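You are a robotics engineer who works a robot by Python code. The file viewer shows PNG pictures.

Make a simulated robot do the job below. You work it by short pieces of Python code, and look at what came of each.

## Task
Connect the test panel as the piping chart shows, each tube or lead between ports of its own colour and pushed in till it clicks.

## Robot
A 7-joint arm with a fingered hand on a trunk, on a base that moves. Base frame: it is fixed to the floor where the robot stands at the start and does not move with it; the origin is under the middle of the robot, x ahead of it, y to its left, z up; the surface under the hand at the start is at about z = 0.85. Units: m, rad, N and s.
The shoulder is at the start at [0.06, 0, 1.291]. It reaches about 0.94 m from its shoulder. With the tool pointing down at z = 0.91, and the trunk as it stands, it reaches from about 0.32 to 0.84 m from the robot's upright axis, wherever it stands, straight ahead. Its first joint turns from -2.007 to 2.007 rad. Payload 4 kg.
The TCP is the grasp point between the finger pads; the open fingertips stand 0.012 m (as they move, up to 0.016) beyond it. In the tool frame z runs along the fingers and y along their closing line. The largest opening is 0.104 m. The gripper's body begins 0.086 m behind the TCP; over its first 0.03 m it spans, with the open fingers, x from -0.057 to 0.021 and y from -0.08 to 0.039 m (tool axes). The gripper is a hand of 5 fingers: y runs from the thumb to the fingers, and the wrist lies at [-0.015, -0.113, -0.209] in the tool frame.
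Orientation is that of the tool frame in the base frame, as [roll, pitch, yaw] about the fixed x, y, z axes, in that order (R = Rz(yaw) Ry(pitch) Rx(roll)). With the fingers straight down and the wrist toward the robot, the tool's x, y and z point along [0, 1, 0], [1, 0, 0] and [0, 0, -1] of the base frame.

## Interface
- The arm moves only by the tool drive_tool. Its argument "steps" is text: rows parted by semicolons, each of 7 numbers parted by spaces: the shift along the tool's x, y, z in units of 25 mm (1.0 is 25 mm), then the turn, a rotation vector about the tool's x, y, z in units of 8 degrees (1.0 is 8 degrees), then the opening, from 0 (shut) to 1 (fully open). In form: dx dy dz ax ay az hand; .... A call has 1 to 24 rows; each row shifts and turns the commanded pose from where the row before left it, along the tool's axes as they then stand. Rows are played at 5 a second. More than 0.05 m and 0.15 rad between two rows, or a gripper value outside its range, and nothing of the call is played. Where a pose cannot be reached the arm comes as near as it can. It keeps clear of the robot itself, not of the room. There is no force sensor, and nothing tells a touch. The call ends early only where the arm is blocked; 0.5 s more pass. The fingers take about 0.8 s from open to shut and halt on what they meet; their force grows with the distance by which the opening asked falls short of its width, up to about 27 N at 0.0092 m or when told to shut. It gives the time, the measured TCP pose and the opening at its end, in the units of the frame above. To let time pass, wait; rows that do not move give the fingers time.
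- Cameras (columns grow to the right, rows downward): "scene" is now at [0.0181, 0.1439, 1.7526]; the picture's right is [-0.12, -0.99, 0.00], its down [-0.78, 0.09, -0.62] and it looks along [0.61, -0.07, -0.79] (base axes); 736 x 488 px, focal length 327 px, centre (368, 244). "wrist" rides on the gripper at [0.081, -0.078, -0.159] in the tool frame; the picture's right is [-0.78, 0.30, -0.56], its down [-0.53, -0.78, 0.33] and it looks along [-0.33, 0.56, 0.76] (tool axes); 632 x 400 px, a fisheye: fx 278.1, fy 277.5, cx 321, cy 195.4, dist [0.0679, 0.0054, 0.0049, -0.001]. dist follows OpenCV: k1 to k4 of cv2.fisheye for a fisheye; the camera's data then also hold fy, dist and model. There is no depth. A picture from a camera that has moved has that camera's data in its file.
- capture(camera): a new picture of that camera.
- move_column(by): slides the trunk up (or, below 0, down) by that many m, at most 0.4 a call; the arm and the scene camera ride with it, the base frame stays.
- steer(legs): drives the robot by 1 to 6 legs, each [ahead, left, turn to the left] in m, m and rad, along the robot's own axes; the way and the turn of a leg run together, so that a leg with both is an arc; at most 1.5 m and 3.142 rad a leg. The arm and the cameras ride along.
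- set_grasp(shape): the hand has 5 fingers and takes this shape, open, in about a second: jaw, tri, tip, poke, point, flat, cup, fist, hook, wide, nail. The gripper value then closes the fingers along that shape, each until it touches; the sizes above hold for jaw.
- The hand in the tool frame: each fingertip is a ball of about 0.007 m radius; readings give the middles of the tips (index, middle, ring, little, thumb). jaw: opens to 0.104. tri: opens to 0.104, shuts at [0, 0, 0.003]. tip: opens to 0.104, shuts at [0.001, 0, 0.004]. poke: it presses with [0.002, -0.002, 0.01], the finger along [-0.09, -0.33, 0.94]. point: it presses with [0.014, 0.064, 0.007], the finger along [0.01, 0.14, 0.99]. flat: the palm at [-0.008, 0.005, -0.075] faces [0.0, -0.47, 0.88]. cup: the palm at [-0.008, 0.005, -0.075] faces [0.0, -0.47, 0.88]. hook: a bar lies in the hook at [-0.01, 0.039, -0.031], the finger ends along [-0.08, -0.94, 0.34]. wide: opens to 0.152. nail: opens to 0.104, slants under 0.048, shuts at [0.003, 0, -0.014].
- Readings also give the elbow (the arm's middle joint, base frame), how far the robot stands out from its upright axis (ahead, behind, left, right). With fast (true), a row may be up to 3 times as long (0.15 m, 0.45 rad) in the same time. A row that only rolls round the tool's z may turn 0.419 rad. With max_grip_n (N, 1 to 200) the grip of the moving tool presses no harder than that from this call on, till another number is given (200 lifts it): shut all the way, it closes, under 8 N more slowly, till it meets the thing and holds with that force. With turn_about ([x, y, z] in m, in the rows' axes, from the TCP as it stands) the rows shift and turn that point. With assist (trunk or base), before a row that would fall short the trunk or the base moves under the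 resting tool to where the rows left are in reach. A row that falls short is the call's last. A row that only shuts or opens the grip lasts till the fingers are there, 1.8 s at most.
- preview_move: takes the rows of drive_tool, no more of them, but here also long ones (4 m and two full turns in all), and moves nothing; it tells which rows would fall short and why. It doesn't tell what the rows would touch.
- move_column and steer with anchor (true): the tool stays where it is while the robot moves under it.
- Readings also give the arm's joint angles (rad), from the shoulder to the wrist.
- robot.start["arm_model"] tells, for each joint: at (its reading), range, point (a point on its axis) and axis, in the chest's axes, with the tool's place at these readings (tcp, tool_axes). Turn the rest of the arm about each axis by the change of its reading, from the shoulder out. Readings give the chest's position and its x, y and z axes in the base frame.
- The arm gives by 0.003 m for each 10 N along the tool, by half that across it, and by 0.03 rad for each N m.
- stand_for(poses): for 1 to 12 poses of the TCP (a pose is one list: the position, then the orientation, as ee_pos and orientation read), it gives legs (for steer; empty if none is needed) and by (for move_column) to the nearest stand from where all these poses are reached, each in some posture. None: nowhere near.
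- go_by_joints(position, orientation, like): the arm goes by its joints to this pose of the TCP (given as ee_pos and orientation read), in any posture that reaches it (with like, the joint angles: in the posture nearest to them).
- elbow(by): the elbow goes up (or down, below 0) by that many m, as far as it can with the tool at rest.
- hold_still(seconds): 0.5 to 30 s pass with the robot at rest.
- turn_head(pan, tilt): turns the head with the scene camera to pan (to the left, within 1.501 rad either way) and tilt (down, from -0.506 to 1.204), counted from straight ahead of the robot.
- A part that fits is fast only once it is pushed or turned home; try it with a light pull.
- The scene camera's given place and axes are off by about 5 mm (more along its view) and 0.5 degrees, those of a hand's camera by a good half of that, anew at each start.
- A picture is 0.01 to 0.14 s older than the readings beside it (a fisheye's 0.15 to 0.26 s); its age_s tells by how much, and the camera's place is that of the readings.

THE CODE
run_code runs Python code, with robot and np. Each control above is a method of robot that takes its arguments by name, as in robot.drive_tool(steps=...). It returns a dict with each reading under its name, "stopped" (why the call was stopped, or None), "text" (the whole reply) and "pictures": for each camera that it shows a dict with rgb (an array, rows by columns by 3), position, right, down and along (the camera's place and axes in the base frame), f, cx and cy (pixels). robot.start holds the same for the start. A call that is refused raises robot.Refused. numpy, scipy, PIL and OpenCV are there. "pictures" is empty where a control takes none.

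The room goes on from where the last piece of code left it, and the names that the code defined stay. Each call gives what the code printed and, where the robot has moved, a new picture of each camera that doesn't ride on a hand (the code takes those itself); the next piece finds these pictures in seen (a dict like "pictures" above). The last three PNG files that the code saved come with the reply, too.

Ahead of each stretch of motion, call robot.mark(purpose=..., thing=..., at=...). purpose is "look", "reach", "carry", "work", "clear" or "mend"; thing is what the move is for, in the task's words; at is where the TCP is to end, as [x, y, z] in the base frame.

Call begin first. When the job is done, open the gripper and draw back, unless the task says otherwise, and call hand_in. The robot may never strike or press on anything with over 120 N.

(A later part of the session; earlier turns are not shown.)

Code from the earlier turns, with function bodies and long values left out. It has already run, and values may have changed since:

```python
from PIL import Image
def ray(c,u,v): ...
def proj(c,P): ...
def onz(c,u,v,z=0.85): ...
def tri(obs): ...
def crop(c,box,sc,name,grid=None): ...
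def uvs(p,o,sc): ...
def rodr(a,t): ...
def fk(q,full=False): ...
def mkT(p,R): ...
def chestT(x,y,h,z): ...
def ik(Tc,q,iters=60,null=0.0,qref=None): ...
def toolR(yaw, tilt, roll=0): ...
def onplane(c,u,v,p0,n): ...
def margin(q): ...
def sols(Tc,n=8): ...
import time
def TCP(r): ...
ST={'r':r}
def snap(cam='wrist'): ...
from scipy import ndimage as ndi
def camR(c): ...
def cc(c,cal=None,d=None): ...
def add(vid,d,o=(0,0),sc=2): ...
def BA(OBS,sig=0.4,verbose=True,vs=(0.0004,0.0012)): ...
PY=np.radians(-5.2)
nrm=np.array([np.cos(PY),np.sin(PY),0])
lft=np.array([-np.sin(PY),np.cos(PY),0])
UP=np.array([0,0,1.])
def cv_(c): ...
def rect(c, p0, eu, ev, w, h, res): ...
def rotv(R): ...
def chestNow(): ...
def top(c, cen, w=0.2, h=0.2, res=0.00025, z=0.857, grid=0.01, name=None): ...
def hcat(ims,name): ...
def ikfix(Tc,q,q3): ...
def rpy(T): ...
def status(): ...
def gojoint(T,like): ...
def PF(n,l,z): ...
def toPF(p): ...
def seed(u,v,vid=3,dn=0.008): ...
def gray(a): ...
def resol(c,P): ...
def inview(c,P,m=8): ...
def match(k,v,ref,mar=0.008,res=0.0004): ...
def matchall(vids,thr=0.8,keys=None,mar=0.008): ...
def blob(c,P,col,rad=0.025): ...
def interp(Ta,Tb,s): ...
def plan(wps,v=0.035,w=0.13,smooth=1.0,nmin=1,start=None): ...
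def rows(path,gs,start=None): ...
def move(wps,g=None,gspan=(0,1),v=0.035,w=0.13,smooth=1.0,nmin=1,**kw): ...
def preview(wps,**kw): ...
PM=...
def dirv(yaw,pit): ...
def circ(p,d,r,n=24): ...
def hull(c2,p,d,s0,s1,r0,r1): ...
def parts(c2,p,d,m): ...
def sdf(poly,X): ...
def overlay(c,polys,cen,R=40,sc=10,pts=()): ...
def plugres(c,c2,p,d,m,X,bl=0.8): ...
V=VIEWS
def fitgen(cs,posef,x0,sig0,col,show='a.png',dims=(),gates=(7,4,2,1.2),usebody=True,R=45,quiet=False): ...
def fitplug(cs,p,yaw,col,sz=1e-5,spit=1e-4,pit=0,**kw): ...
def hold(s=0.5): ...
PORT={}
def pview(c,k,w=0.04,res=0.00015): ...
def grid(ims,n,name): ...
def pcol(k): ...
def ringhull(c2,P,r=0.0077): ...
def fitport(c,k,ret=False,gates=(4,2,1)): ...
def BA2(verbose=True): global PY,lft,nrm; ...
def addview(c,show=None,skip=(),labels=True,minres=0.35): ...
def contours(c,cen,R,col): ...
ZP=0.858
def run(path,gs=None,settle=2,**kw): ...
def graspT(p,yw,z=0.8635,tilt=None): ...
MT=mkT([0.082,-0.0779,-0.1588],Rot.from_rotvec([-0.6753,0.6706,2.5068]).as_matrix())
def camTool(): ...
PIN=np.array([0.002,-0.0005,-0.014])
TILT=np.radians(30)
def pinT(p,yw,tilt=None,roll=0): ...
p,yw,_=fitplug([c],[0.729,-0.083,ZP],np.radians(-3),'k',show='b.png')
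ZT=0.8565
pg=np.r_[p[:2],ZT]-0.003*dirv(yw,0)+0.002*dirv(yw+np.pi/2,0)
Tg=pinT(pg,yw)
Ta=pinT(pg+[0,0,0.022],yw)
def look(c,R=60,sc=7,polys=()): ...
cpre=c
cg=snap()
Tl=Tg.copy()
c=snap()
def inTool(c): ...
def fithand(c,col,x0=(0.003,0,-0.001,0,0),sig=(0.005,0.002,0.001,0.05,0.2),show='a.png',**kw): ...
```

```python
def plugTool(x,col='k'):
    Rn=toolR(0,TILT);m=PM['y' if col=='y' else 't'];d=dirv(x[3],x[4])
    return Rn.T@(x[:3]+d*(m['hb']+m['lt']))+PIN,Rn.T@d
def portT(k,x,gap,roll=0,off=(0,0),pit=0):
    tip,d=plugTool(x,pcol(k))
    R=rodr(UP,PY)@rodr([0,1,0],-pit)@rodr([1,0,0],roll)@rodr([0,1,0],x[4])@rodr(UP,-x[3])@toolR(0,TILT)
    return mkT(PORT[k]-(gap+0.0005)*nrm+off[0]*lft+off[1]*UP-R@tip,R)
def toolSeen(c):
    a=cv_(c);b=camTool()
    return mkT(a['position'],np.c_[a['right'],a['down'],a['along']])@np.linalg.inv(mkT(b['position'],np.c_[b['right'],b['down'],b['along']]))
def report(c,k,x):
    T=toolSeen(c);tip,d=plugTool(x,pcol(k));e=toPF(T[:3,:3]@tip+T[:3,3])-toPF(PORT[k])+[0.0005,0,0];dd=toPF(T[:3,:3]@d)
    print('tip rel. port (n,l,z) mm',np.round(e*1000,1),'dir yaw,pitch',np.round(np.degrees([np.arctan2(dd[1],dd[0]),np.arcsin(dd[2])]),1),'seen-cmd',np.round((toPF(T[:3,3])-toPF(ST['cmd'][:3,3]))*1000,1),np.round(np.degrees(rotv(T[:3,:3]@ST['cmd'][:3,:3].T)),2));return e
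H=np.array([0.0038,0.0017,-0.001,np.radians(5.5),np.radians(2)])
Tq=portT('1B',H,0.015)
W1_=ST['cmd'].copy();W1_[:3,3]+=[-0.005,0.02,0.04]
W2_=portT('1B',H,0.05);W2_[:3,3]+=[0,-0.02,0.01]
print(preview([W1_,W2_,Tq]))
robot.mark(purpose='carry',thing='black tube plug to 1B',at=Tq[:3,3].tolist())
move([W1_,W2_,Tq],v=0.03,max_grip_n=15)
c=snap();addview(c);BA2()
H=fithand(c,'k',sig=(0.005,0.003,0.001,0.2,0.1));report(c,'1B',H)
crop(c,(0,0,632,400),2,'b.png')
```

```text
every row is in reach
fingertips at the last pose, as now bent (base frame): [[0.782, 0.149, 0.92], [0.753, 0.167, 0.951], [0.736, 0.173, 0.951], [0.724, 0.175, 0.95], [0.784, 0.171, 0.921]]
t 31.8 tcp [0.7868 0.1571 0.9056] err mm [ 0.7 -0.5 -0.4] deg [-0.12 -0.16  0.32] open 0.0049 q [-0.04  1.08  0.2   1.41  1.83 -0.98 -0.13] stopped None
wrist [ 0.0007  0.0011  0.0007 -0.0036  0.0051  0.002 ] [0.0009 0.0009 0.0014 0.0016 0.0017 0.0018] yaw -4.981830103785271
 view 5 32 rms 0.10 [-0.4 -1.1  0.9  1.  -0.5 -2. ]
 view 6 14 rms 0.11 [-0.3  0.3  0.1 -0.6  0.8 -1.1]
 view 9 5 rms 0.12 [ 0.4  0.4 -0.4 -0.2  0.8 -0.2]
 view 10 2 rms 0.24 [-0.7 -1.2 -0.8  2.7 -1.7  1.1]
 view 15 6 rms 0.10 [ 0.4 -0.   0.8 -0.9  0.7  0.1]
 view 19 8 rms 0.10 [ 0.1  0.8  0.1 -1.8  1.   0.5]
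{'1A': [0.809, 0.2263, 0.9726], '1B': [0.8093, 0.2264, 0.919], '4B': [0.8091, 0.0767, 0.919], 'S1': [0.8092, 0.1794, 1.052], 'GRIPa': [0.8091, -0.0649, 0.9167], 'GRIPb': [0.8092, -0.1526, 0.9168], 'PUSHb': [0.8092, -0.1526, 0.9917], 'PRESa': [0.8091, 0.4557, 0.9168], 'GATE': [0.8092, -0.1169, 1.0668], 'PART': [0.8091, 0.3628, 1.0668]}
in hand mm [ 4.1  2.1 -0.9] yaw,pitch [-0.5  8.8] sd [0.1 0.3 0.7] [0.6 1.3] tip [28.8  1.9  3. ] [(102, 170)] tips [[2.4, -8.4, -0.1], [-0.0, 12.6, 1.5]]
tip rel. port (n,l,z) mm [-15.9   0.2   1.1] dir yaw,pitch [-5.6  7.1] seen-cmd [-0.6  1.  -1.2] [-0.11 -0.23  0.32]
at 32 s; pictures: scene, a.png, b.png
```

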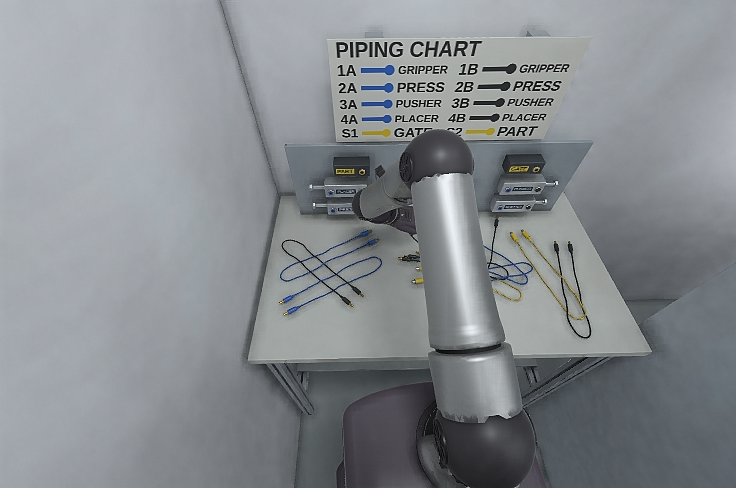

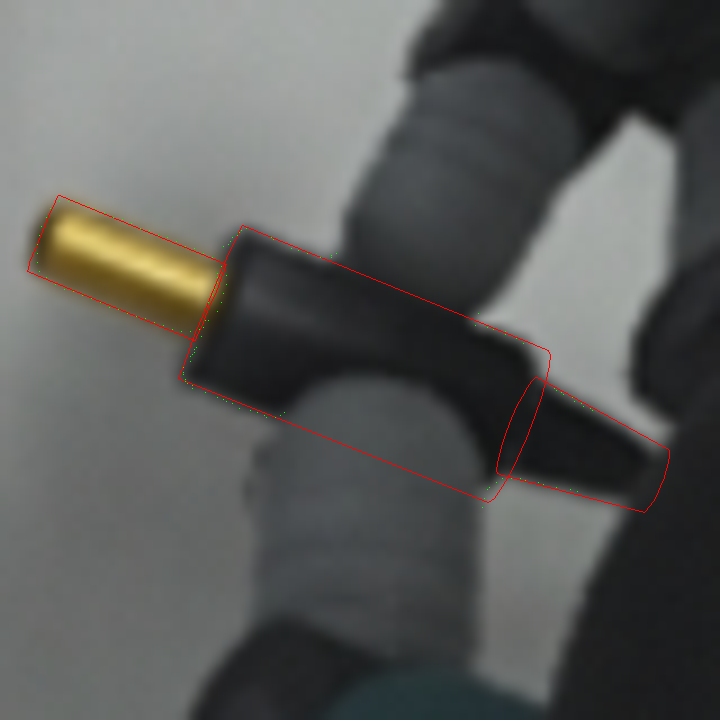

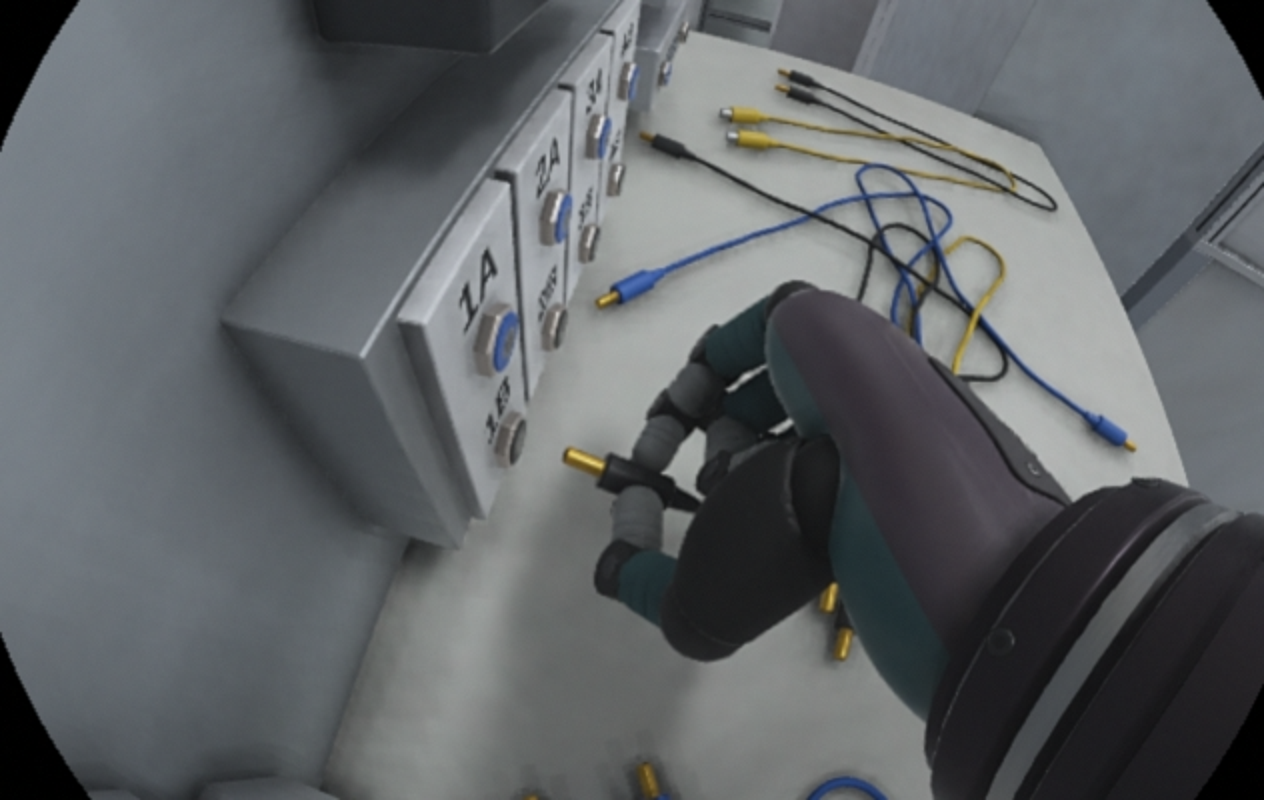

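```python
ims=[]
for pit in(5,12,19,26):
    x=fithand(c,'k',x0=(0.004,0.002,-0.001,np.radians((pit-9)*0.47),np.radians(pit)),sig=(0.005,0.003,0.0005,0.2,0.001),show=None,gates=(3,2,1.2))
    ci=cv_(inTool(c));ims.append(overlay(c,parts(ci,x[:3],dirv(x[3],x[4]),PM['t']),proj(ci,x[:3]+[0.006,0,0]),26,15))
grid(ims,2,'a.png')
hcat([overlay(cc_,[],proj(ci,x[:3]+[0.006,0,0]),26,15) for cc_ in(V[18],c)],'b.png')
```

```text
in hand mm [ 4.   2.1 -0.9] yaw,pitch [-2.3  5. ] sd [0.1 0.2 0.4] [0.2 0.1] tip [28.9  1.1  1.3] [(102, 173)] tips [[2.4, -8.4, -0.1], [-0.0, 12.6, 1.5]]
in hand mm [ 3.9  2.1 -0.9] yaw,pitch [ 1. 12.] sd [0.1 0.2 0.4] [0.2 0.1] tip [28.4  2.5  4.3] [(102, 164)] tips [[2.4, -8.4, -0.1], [-0.0, 12.6, 1.5]]
in hand mm [ 4.1  2.1 -1. ] yaw,pitch [ 4.4 19. ] sd [0.1 0.2 0.4] [0.2 0.1] tip [27.7  3.9  7.2] [(102, 145)] tips [[2.4, -8.4, -0.1], [-0.0, 12.6, 1.5]]
in hand mm [ 4.4  2.1 -0.9] yaw,pitch [ 8. 26.] sd [0.1 0.2 0.4] [0.3 0.1] tip [26.7  5.2 10. ] [(99, 131)] tips [[2.4, -8.4, -0.1], [-0.0, 12.6, 1.5]]
at 32 s; pictures: a.png, b.png
```

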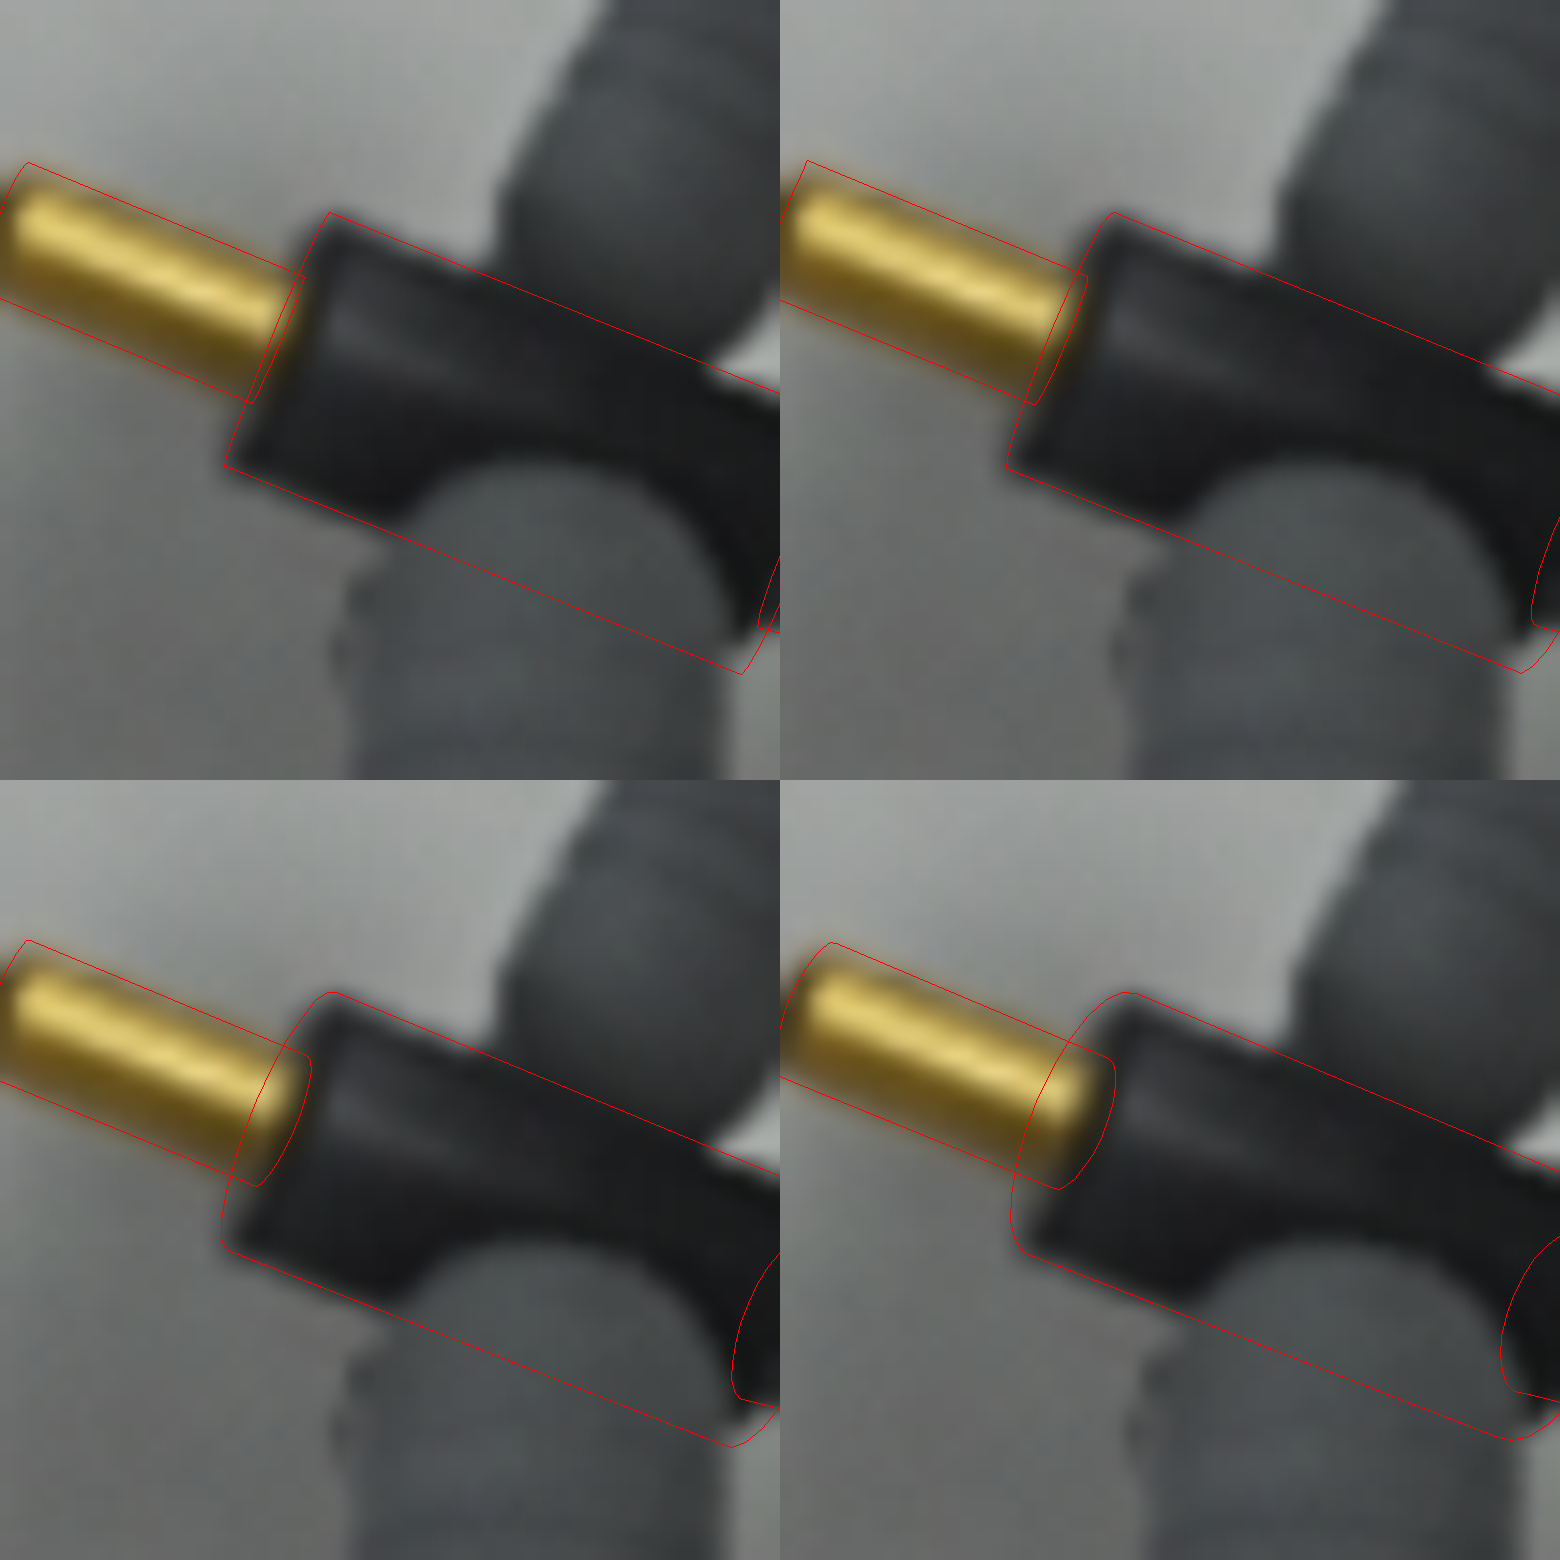

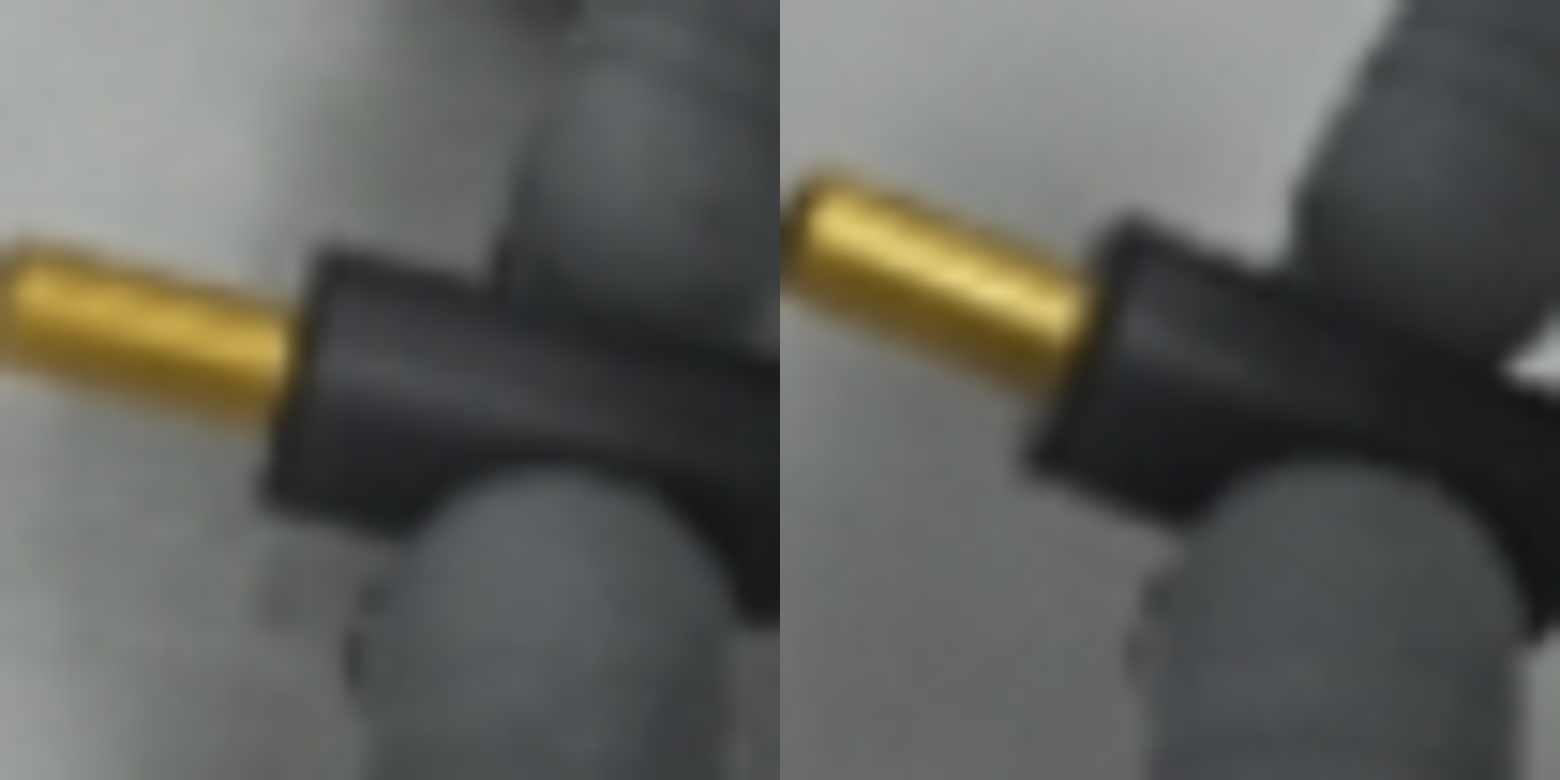

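```python
H=fithand(c,'k',x0=(0.004,0.002,-0.001,np.radians(2.3),np.radians(14)),sig=(0.005,0.003,0.0005,0.2,0.001),show=None,gates=(3,2,1.2))
def bias(c):
    return toolSeen(c)[:3,3]-ST['cmd'][:3,3]
B=bias(c)*0.7
def sh(T,d): 
    T=T.copy();T[:3,3]+=d;return T
pit=np.radians(6)
T1=sh(portT('1B',H,0.005,pit=pit),-B);T2=sh(portT('1B',H,-0.003,pit=pit),-B)
robot.mark(purpose='work',thing='black tube plug into 1B',at=T2[:3,3].tolist())
run(plan([T1],v=0.006)+plan([T2],v=0.003,start=T1))
c=snap();addview(c,skip=('1B',));BA2(0)
def show(c,k,x,name='a.png',R=45,sc=9):
    ci=cv_(inTool(c));m=PM['y' if pcol(k)=='y' else 't'];cen=proj(ci,x[:3]+[0.012,0,0])
    hcat([overlay(c,[],cen,R,sc),overlay(c,parts(ci,x[:3],dirv(x[3],x[4]),m)+[ringhull(cv_(c),PORT[k]),hull(cv_(c),PORT[k],nrm,-0.0005,-0.0005,0.0034,0.0034)],cen,R,sc)],name)
report(c,'1B',H);show(c,'1B',H)
```

```text
in hand mm [ 3.9  2.1 -0.9] yaw,pitch [ 1.9 14. ] sd [0.1 0.2 0.5] [0.2 0.1] tip [28.1  2.9  5.2] [(102, 159)] tips [[2.4, -8.4, -0.1], [-0.0, 12.6, 1.5]]
t 34.2 tcp [0.8022 0.1535 0.9045] err mm [-1.1 -0.3 -0.5] deg [ 0.09  0.11 -0.19] open 0.0043 q [ 0.01  1.11  0.26  1.3   1.89 -1.01 -0.37] stopped None
tip rel. port (n,l,z) mm [ 2.1 -0.1  1.5] dir yaw,pitch [-0.1  5.9] seen-cmd [-1.4  0.6  0.8] [-0.02  0.06 -0.13]
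at 34 s; pictures: scene, a.png
```

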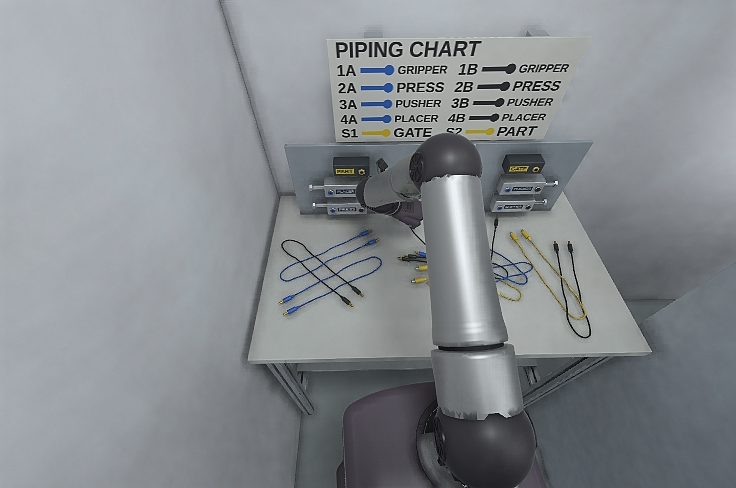

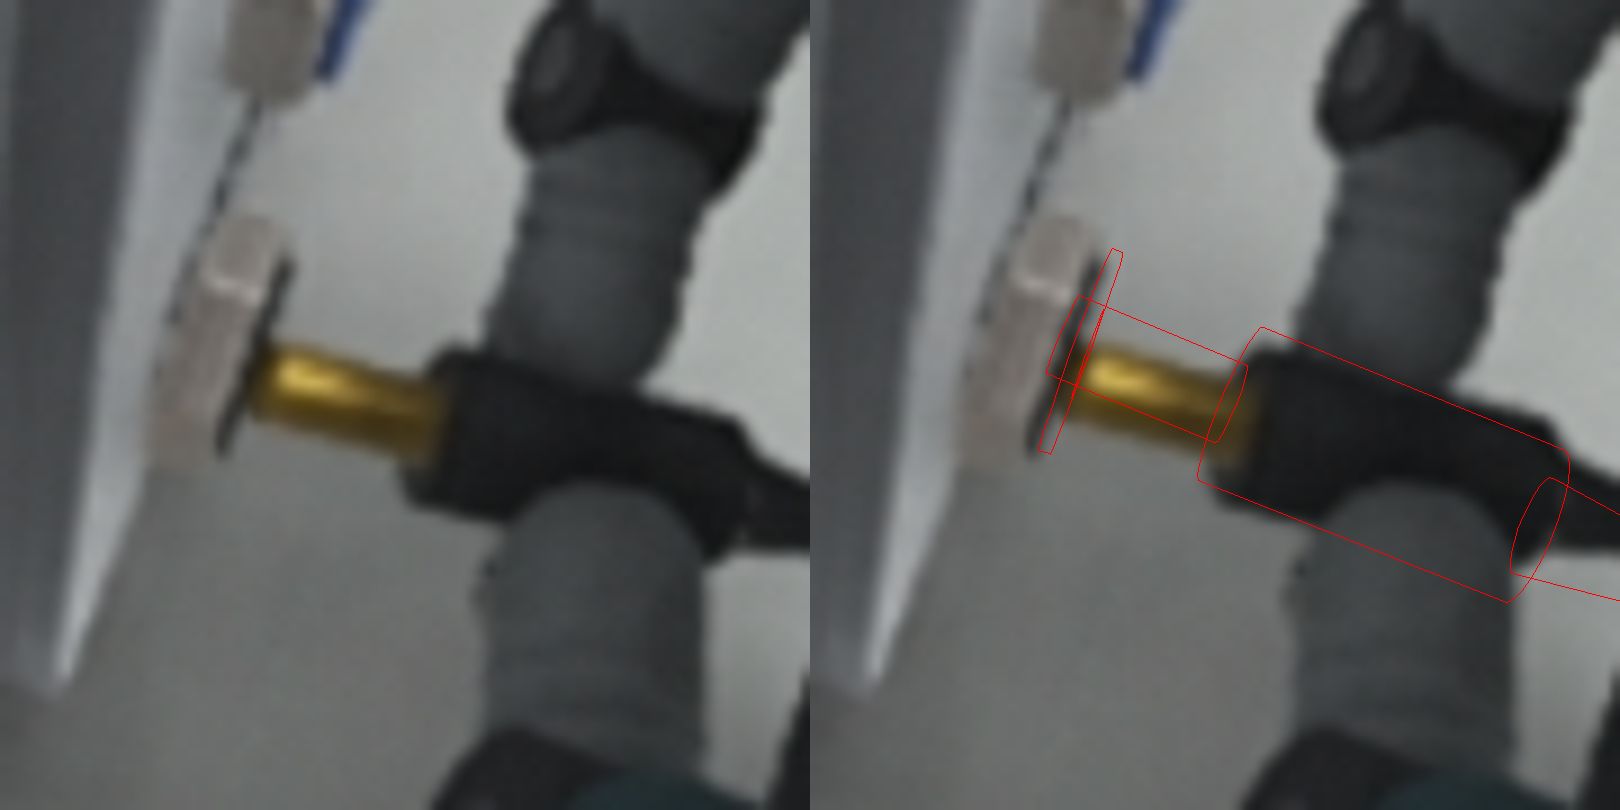

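```python
PM['t'].update(hb=0.0117)
for pit in(5,25):
    x=fithand(c,'k',x0=(0.004,0.002,-0.001,np.radians(8+(pit-9)*0.47),np.radians(pit)),sig=(0.005,0.003,0.0005,0.2,0.3),show='a.png' if pit==5 else 'b.png',gates=(3,2,1.2));report(c,'1B',x)
crop(c,(0,0,632,400),2,'c.png')
```

```text
in hand mm [ 3.8  1.5 -1.2] yaw,pitch [11.3 16. ] sd [0.1 0.2 0.5] [0.8 1.5] tip [27.1  6.2  5.6] [(85, 177)] tips [[3.8, -8.3, 0.9], [-1.0, 11.5, -0.5]]
tip rel. port (n,l,z) mm [1.3 3.2 2. ] dir yaw,pitch [9. 8.] seen-cmd [-1.4  0.6  0.8] [-0.02  0.06 -0.13]
in hand mm [ 3.9  1.5 -1.2] yaw,pitch [11.7 16.8] sd [0.1 0.2 0.5] [0.7 1.4] tip [27.   6.3  6. ] [(85, 175)] tips [[3.8, -8.3, 0.9], [-1.0, 11.5, -0.5]]
tip rel. port (n,l,z) mm [1.3 3.4 2.4] dir yaw,pitch [9.4 8.9] seen-cmd [-1.4  0.6  0.8] [-0.02  0.06 -0.13]
at 34 s; pictures: a.png, b.png, c.png
```

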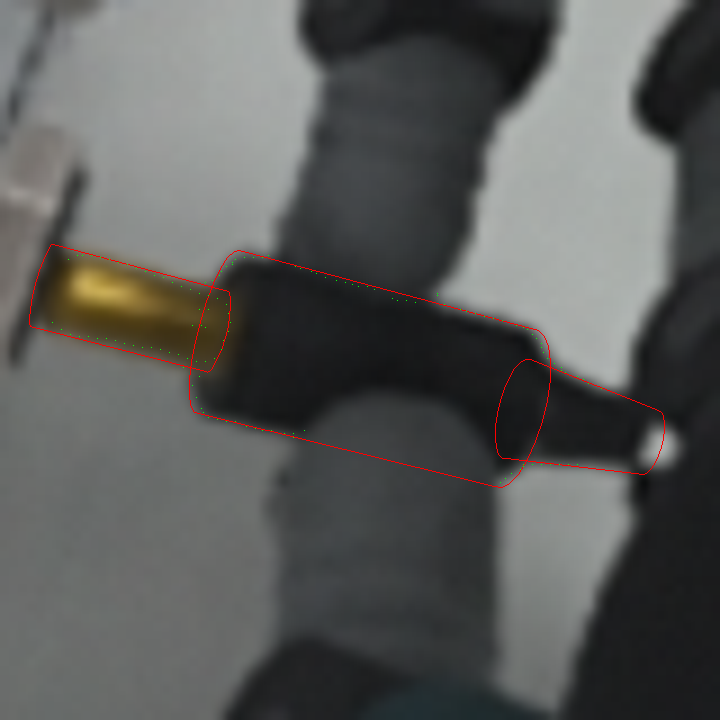

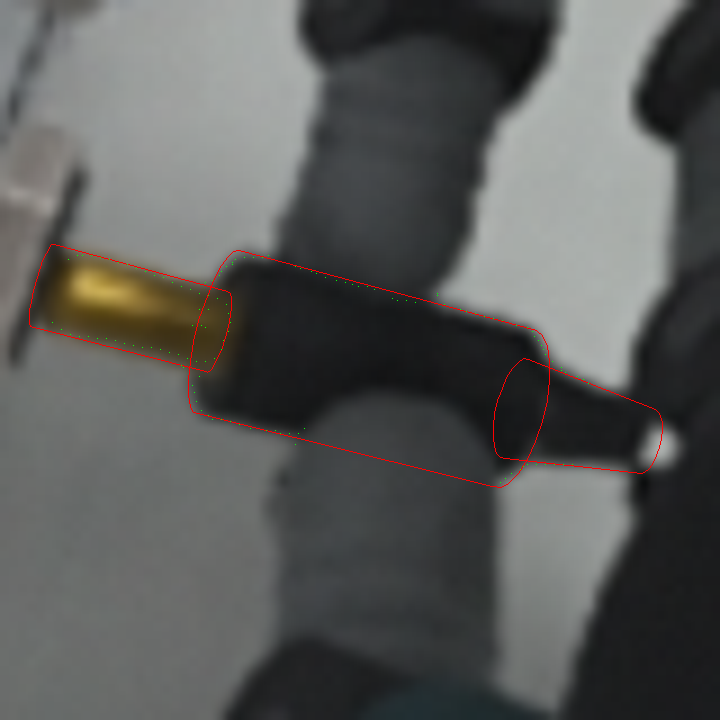

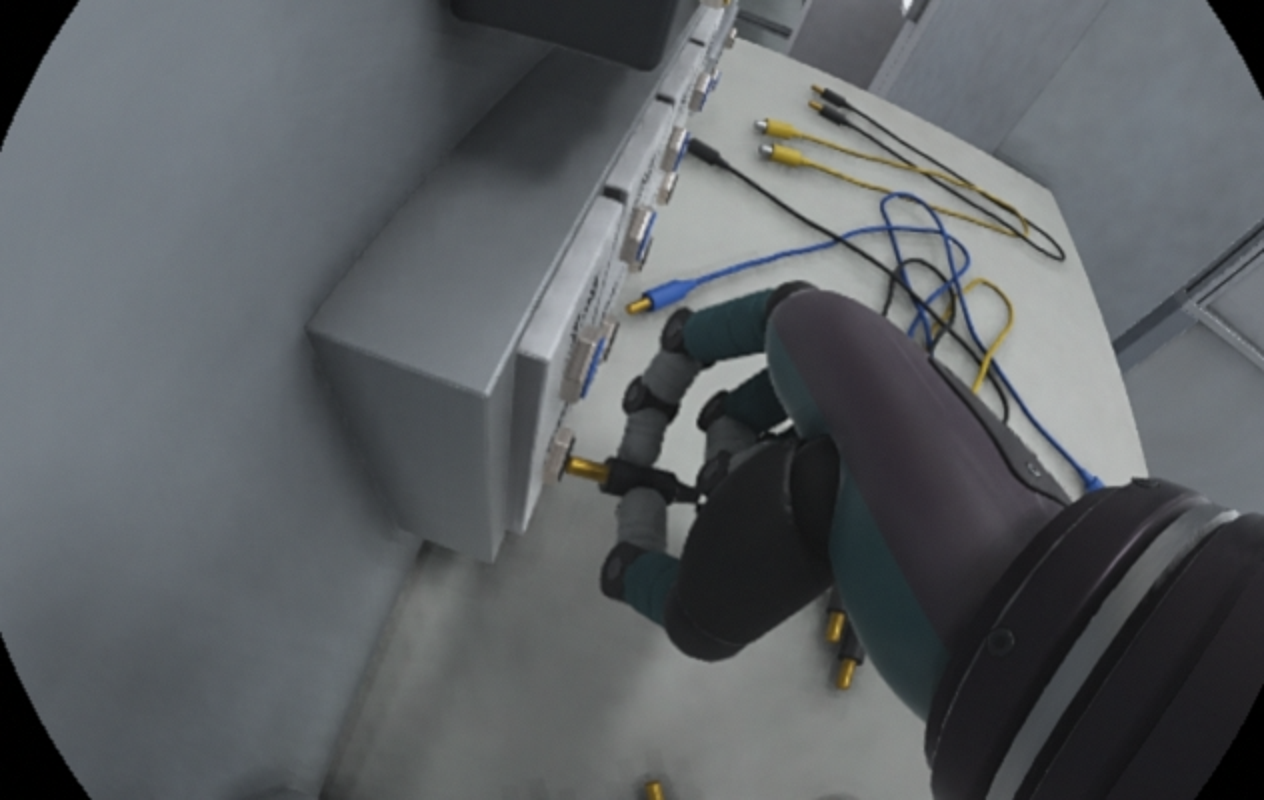

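```python
robot.mark(purpose='mend',thing='black tube plug into 1B',at=(ST['cmd'][:3,3]-0.006*nrm).tolist())
move([sh(ST['cmd'],-0.007*nrm)],v=0.004)
c=snap()
def snapavg(n=5):
    c=snap();a=[c['rgb'].astype(np.float32)]
    for i in range(n-1):
        b=robot.capture(camera='wrist')['pictures']['wrist']['rgb'].astype(np.float32);a.append(b)
    c['rgb']=np.clip(np.mean(a,0)+.5,0,255).astype(np.uint8);print('frame diff',np.std(a[1]/a[1].mean()*100-a[0]/a[0].mean()*100));return c
c=snapavg()
x=fithand(c,'k',x0=(0.004,0.002,-0.001,np.radians(8),np.radians(16)),sig=(0.005,0.003,0.0005,0.2,0.3),show='b.png',gates=(4,2,1.2));report(c,'1B',x);show(c,'1B',x)
```

```text
t 35.6 tcp [0.798  0.1532 0.9054] err mm [ 1.6 -1.2  0.4] deg [ 0.09  0.11 -0.07] open 0.005 q [ 0.01  1.1   0.25  1.33  1.89 -1.01 -0.35] stopped None
frame diff 1.6682124
in hand mm [ 3.1  2.7 -0.9] yaw,pitch [-8.1  8.9] sd [0.1 0.2 0.4] [0.7 1.5] tip [27.2 -0.7  3. ] [(96, 198)] tips [[3.1, -8.6, -0.1], [1.5, 12.4, 1.9]]
tip rel. port (n,l,z) mm [-3.1 -3.8 -1. ] dir yaw,pitch [-9.9  1.1] seen-cmd [1.8 0.4 0.3] [ 0.02 -0.04 -0.01]
at 36 s; pictures: scene, b.png, a.png
```

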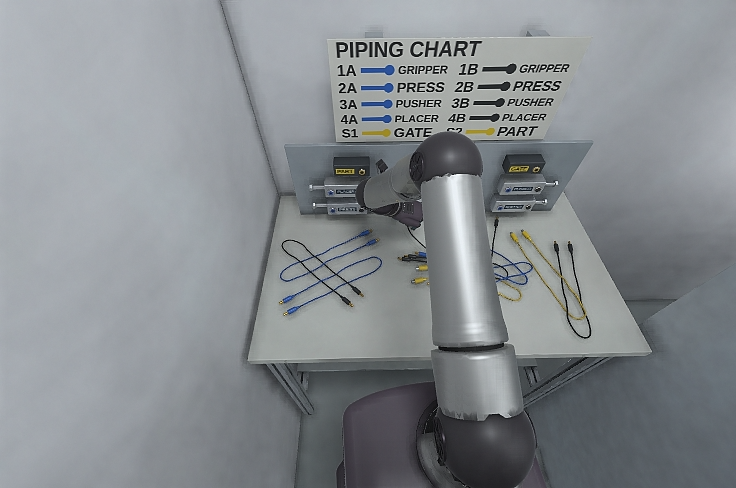

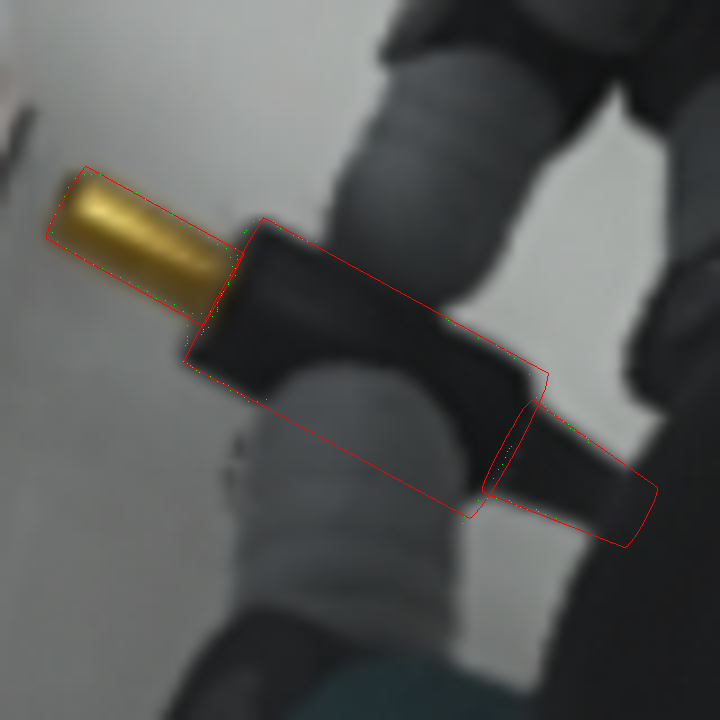

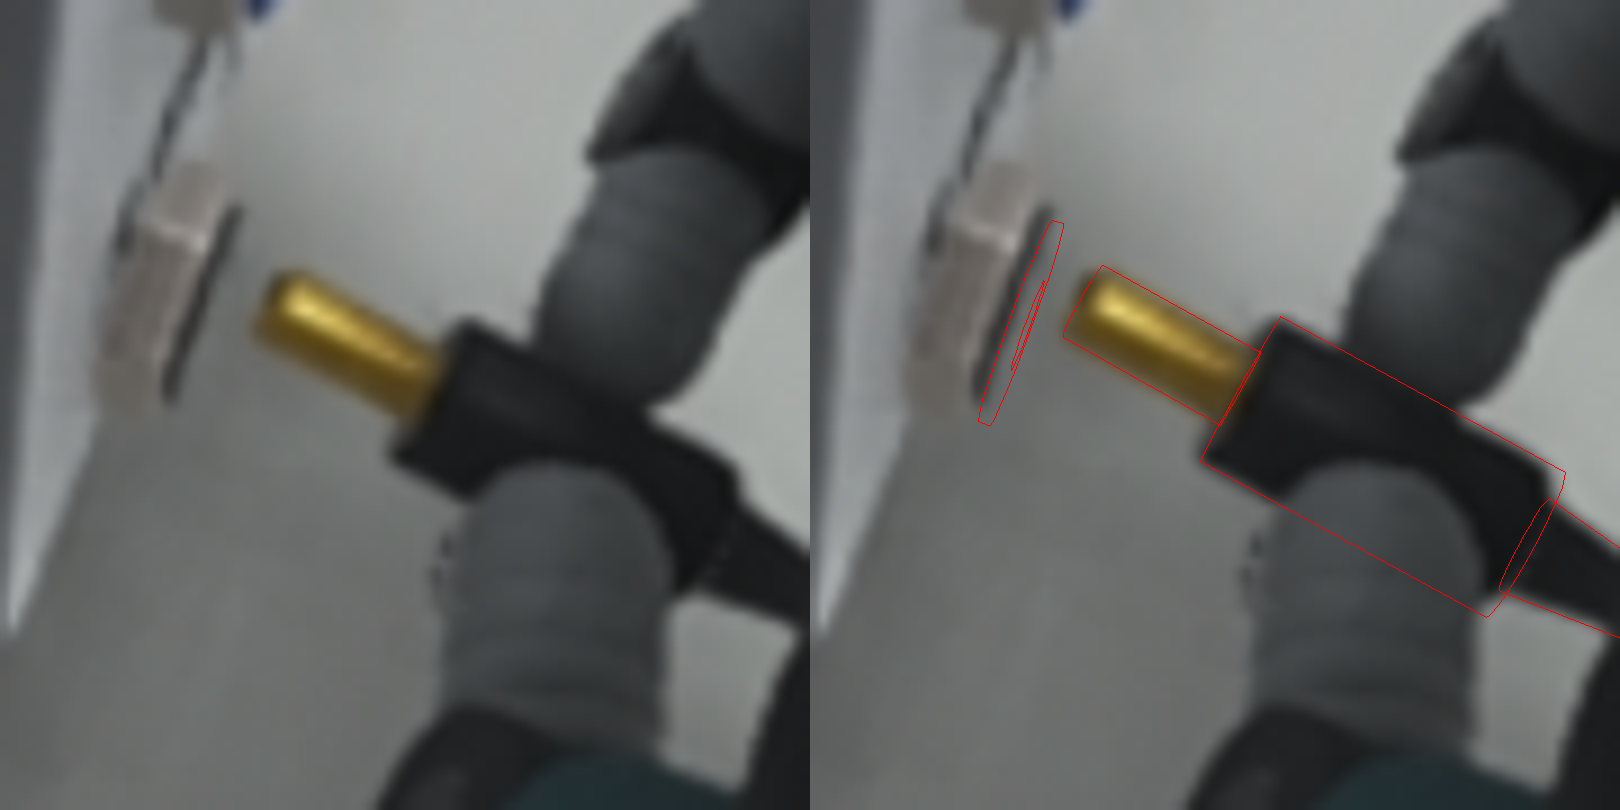

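```python
def rays(c2,X):
    xd=(X[:,0]-c2['cx'])/c2['f'];yd=(X[:,1]-c2['cy'])/c2['fy'];td=np.hypot(xd,yd);k=c2['dist'];t=td.copy()
    for _ in range(8):
        t-=(t*(1+k[0]*t**2+k[1]*t**4+k[2]*t**6+k[3]*t**8)-td)/(1+3*k[0]*t**2+5*k[1]*t**4+7*k[2]*t**6+9*k[3]*t**8)
    s=np.sin(t)/np.maximum(td,1e-9)
    return (xd*s)[:,None]*c2['right']+(yd*s)[:,None]*c2['down']+np.cos(t)[:,None]*c2['along']
def cast(o,D,p,d,m):
    # origin p: front face of the body. ids 0 bg,1 pin side,2 pin end,3 body side,4 body front
    oc=o-p;os_=oc@d;Ds=D@d;op=oc-os_*d;Dp=D-Ds[:,None]*d
    a=(Dp**2).sum(1);b=Dp@op;e1=op/np.linalg.norm(op);e2=np.cross(d,e1)
    best=np.full(len(D),9.);idv=np.zeros(len(D),int)
    for r,s0,s1,i in((m['rt'],0,m['lt'],1),(m['rb'],-2*m['hb'],0,3)):
        disc=b*b-a*(op@op-r*r);t=(-b-np.sqrt(np.maximum(disc,0)))/a;s=os_+t*Ds
        k=(disc>0)&(s>s0)&(s<s1)&(t<best);best[k]=t[k];idv[k]=i
        if os_>s1:
            t=(s1-os_)/np.where(np.abs(Ds)<1e-9,1e-9,Ds);rr=((op+t[:,None]*Dp)**2).sum(1);k=(rr<r*r)&(t>0)&(t<best);best[k]=t[k];idv[k]=i+1
    return idv,os_+best*Ds,(op+best[:,None]*Dp)@e2
SS=5
class Photo:
    def __init__(s,c,c2,p,d,m,back=0.005,mask=None,pad=4):
        s.c2=c2;h=[hull(c2,p,d,0,m['lt'],m['rt'],m['rt']),hull(c2,p,d,-back,0,m['rb'],m['rb'])];al=np.vstack(h)
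        lo=np.maximum(al.min(0)-pad-4,0).astype(int);hi=np.minimum(al.max(0)+pad+5,[632,400]).astype(int);s.lo=lo;s.sh=(hi[1]-lo[1],hi[0]-lo[0])
        X=np.stack(np.meshgrid(np.arange(lo[0],hi[0]),np.arange(lo[1],hi[1])),-1).reshape(-1,2).astype(float)
        u=proj(c2,np.array([p-back*d,p]));k=(np.minimum(sdf(h[0],X),sdf(h[1],X))<pad)&((X-u[0])@(u[1]-u[0])>0)
        if mask is not None:k&=mask(X)
        s.k=k;s.X=X;g=(X-X[k].mean(0))/15;s.bgb=np.c_[np.ones(len(X)),g,g**2,g[:,0]*g[:,1]]
        Xs=np.stack(np.meshgrid(lo[0]-.5+(np.arange(s.sh[1]*SS)+.5)/SS,lo[1]-.5+(np.arange(s.sh[0]*SS)+.5)/SS),-1).reshape(-1,2)
        Xs+=np.random.default_rng(1).uniform(-.5,.5,Xs.shape)/SS
        s.D=rays(c2,Xs);I=c['rgb'][lo[1]:hi[1],lo[0]:hi[0]].astype(float).reshape(-1,3);s.I=I
        s.Y=I@[.299,.587,.114];s.C=np.c_[(I[:,2]-s.Y)*.564,(I[:,0]-s.Y)*.713]
    def basis(s,p,d,m):
        i,a,w=cast(s.c2['position'],s.D,p,d,m);B=[]
        wp=np.clip(w/m['rt'],-1,1);ap=a/m['lt']*2-1;wb=np.clip(w/m['rb'],-1,1)
        for cen in np.linspace(-1,1,5):
            hat=np.maximum(0,1-np.abs(wp-cen)/0.5)*(i==1);B+=[hat,hat*ap]
        B+=[i==2,i==4,(i==3),(i==3)*wb,(i==3)*wb**2,(i==3)*np.clip(a/0.005,-2,0),i==0]
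        B=np.stack(B,-1).astype(np.float32).reshape(s.sh[0],SS,s.sh[1],SS,-1).mean((1,3));return B
    def res(s,p,d,m,sg=0.75,sc=1.25,full=False):
        B=s.basis(p,d,m);out=[];pred=[]
        for sig,T,wt in((sg,s.Y[:,None],1),(sc,s.C,0.7)):
            A=ndi.gaussian_filter(B,(sig,sig,0),mode='nearest').reshape(-1,B.shape[-1]);A=np.c_[A[:,:-1],A[:,-1:]*s.bgb]
            Ak=A[s.k];Rg=np.zeros((2,A.shape[1]));Rg[0,10]=0.5;Rg[0,0]=Rg[0,8]=-0.25;Rg[1,11]=0.5;Rg[1,12]=-0.5
            x=np.linalg.solve(Ak.T@Ak+Rg.T@Rg+1e-4*np.eye(A.shape[1]),Ak.T@T[s.k]);out+=[wt*(T[s.k]-Ak@x).ravel(),wt*(Rg@x).ravel()];pred.append(A@x)
        return pred if full else np.concatenate(out)
    def pic(s,p,d,m,sc=8,**kw):
        Y=s.res(p,d,m,full=True,**kw)[0][:,0];f=lambda a:Image.fromarray(np.clip(a*s.k+0*a,0,255).reshape(s.sh).astype(np.uint8)).resize((s.sh[1]*sc,s.sh[0]*sc),Image.NEAREST).convert('RGB')
        return [f(s.Y),f(Y),f(128+5*(s.Y-Y))]
def lm(f,x,step,it=8):
    x=np.array(x,float);r=f(x);rho=lambda r:np.sum(np.log1p((r/6)**2))
    for _ in range(it):
        J=np.array([(f(x+h*e)-f(x-h*e))/2 for h,e in zip(step,np.eye(len(x)))]).T;w=1/(1+(r/6)**2)
        dx=-np.linalg.solve(J.T@(w[:,None]*J)+1e-6*np.eye(len(x)),J.T@(w*r))*step;ok=False
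        for a in(1.3,0.6,0.25):
            rn=f(x+a*dx)
            if rho(rn)<rho(r)-1e-3:x=x+a*dx;r=rn;ok=True;break
        if not ok:break
    return x,rho(r),np.sqrt(np.mean(r**2))
# calibrate the sizes on plugs that lie flat
def flatfit(c,p,yw,col,pit=0.0,dims=True):
    p,yw,_=fitplug([c],p,yw,col,show=None);m=dict(PM['t']);pf=p+m['hb']*dirv(yw,0);ph=Photo(c,cv_(c),pf,dirv(yw,0),m)
    def un(x):return np.r_[x[:2],pf[2]],dirv(x[2],pit),dict(m,rt=x[3],lt=x[4],rb=x[5]),x[6],x[7]
    x,cost,rms=lm(lambda x:ph.res(*un(x)),[pf[0],pf[1],yw,0.003,0.013,0.006,0.75,1.25],np.array([1e-4,1e-4,0.01,1e-4,1e-4,1e-4,0.05,0.1]),12)
    print(np.round(x[3:6]*1000,2),x[6:],'rms',rms);a=un(x);return ph.pic(*a[:3],sg=a[3],sc=6)
t=time.time()
ims=flatfit(V[16],[0.7285,-0.083,ZP],-0.07,'k')+flatfit(V[10],[0.727,-0.123,ZP],-0.17,'k')+flatfit(V[6],[0.742,-0.027,ZP],0.83,'b')
grid(ims,3,'a.png');print(time.time()-t)
```

```text
plug [ 0.729  -0.0835  0.858 ] yaw -3.4 pitch -0.0 sd mm [0.08 0.06 0.01] deg [0.2 0. ] [(97, 214)]
[ 3.37 12.73  5.91] [0.7299 1.3079] rms 3.853473672419071
plug [ 0.7276 -0.1239  0.858 ] yaw -10.2 pitch -0.0 sd mm [0.09 0.06 0.01] deg [0.3 0. ] [(83, 233)]
[ 3.1  12.43  5.84] [0.725 1.395] rms 3.8149637404320567
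plug [ 0.7418 -0.027   0.858 ] yaw 47.9 pitch -0.0 sd mm [0.11 0.12 0.01] deg [0.4 0. ] [(55, 132)]
[ 3.11 12.41  5.87] [0.5854 1.3151] rms 2.361804577377831
12.797050714492798
at 36 s; pictures: a.png
```

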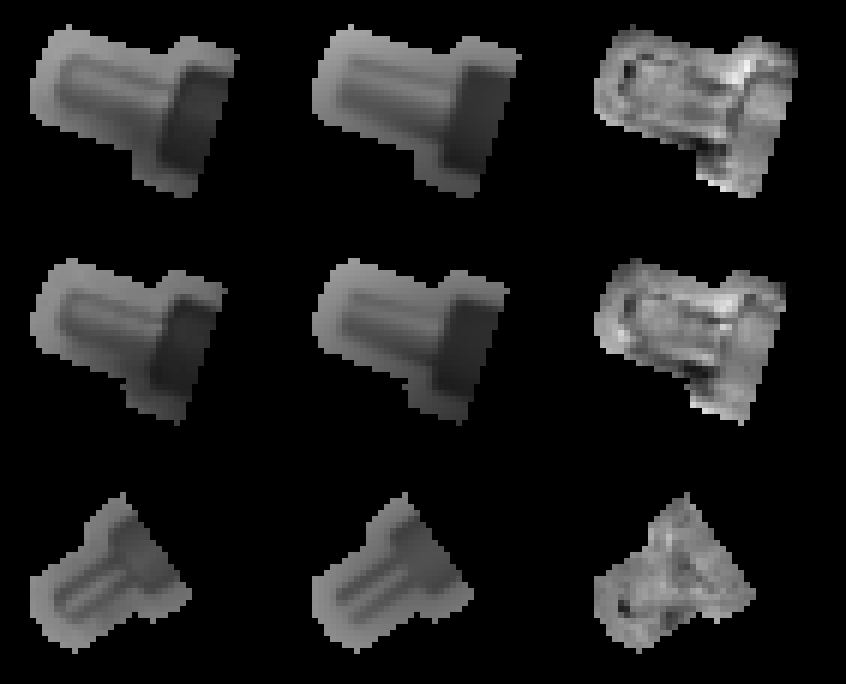

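```python
PM['t'].update(rt=0.00305,lt=0.0124,rb=0.0059,hb=0.0115)
def basis(s,p,d,m):
    i,a,w=cast(s.c2['position'],s.D,p,d,m);B=[]
    wp=np.clip(w/m['rt'],-1,1);ap=a/m['lt']*2-1;wb=np.clip(w/m['rb'],-1,1);end=(i==1)&(a>m['lt']-0.0006)
    for cen in np.linspace(-1,1,5):
        hat=np.maximum(0,1-np.abs(wp-cen)/0.5)*((i==1)&~end);B+=[hat,hat*ap]
    B+=[(i==2)|end,i==4,(i==3),(i==3)*wb,(i==3)*wb**2,(i==3)*np.clip(a/0.005,-2,0),(i==1)*(ap**2-1/3)*~end,i==0]
    return np.stack(B,-1).astype(np.float32).reshape(s.sh[0],SS,s.sh[1],SS,-1).mean((1,3))
Photo.basis=basis
def profile(c,x,pits,col='k',pad=3,verbose=True):
    ci=inTool(c);c2=cv_(ci);m=PM['y' if col=='y' else 't'];d=dirv(x[3],x[4]);pf=x[:3]+m['hb']*d
    ft=(np.array(c['r']['fingertips'])[[0,4]]-PIN)@toolR(0,TILT).T;fu=proj(c2,ft)
    ph=Photo(ci,c2,pf,d,m,back=0.005,pad=pad,mask=lambda X:(np.linalg.norm(X-fu[0],axis=1)>14)&(np.linalg.norm(X-fu[1],axis=1)>16))
    out=[];ray_=(pf-c2['position']);ray_/=-ray_[2]
    for pt in np.radians(pits):
        zf=x[2]+m['hb']*np.sin(pt);p0=pf+ray_*(pf[2]-zf);y0=x[3]+(pt-x[4])*0.47
        f=lambda y:ph.res(np.r_[y[:2],zf],dirv(y[2],pt),m,0.72,1.35)
        y,cost,rms=lm(f,[p0[0],p0[1],y0],np.array([1e-4,1e-4,0.01]),4);d=dirv(y[2],pt)
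        out.append((cost,np.r_[np.r_[y[:2],zf]-m['hb']*d,y[2],pt],rms))
    cs=np.array([o[0] for o in out])
    if verbose:print('v',c['id'],dict(zip(pits,np.round(cs-cs.min(),0).tolist())),'rms %.1f'%out[cs.argmin()][2],'yaw %.1f'%np.degrees(out[cs.argmin()][1][3]))
    b=out[cs.argmin()][1];return out,ph.pic(b[:3]+m['hb']*dirv(*b[3:]),dirv(*b[3:]),m,sg=0.72,sc=6)
t=time.time();ims=[]
for v,x0 in((16,(0.004,-0.0035,-0.002,0,0)),(18,(0.004,0.002,-0.001,0.1,0.05)),(19,(0.004,0.002,-0.001,0.02,0.2)),(22,(0.003,0.0027,-0.001,-0.12,0.2))):
    x=fithand(V[v],'k',x0=x0,sig=(0.005,0.003,0.0003,0.2,0.3),show=None,gates=(3,2,1.2))
    o,im=profile(V[v],x,list(range(-8,30,4)));ims+=im
grid(ims,6,'a.png');print(time.time()-t)
```

```text
in hand mm [ 4.6 -3.4 -2. ] yaw,pitch [1.6 3. ] sd [0.2 0.1 0.3] [1. 2.] tip [28.5 -2.8 -0.7] [(97, 206)] tips [[1.0, -19.7, -0.3], [1.1, 18.4, 1.0]]
v 16 {-8: 90.0, -4: 29.0, 0: 0.0, 4: 7.0, 8: 32.0, 12: 67.0, 16: 107.0, 20: 154.0, 24: 210.0, 28: 263.0} rms 3.6 yaw 2.0
in hand mm [ 3.8  1.7 -0.8] yaw,pitch [ 3.4 -2.5] sd [0.1 0.1 0.3] [0.7 1.4] tip [27.7  3.1 -1.8] [(95, 200)] tips [[1.9, -9.7, 0.9], [-0.0, 12.6, 1.5]]
v 18 {-8: 86.0, -4: 37.0, 0: 0.0, 4: 7.0, 8: 81.0, 12: 110.0, 16: 156.0, 20: 214.0, 24: 260.0, 28: 298.0} rms 4.8 yaw 6.1
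in hand mm [ 4.3  2.  -0.8] yaw,pitch [ 1.3 12.7] sd [0.1 0.1 0.3] [0.7 1.4] tip [27.6  2.5  4.4] [(100, 164)] tips [[2.4, -8.4, -0.1], [-0.0, 12.6, 1.5]]
v 19 {-8: 201.0, -4: 130.0, 0: 63.0, 4: 30.0, 8: 0.0, 12: 1.0, 16: 54.0, 20: 100.0, 24: 150.0, 28: 220.0} rms 5.7 yaw -0.3
in hand mm [ 3.3  2.7 -0.7] yaw,pitch [-7.6  9.9] sd [0.1 0.1 0.3] [0.9 2. ] tip [26.7 -0.4  3.4] [(96, 176)] tips [[3.1, -8.6, -0.1], [1.5, 12.4, 1.9]]
v 22 {-8: 227.0, -4: 165.0, 0: 94.0, 4: 66.0, 8: 59.0, 12: 30.0, 16: 0.0, 20: 45.0, 24: 157.0, 28: 252.0} rms 3.4 yaw -3.2
36.46176195144653
at 36 s; pictures: a.png
```

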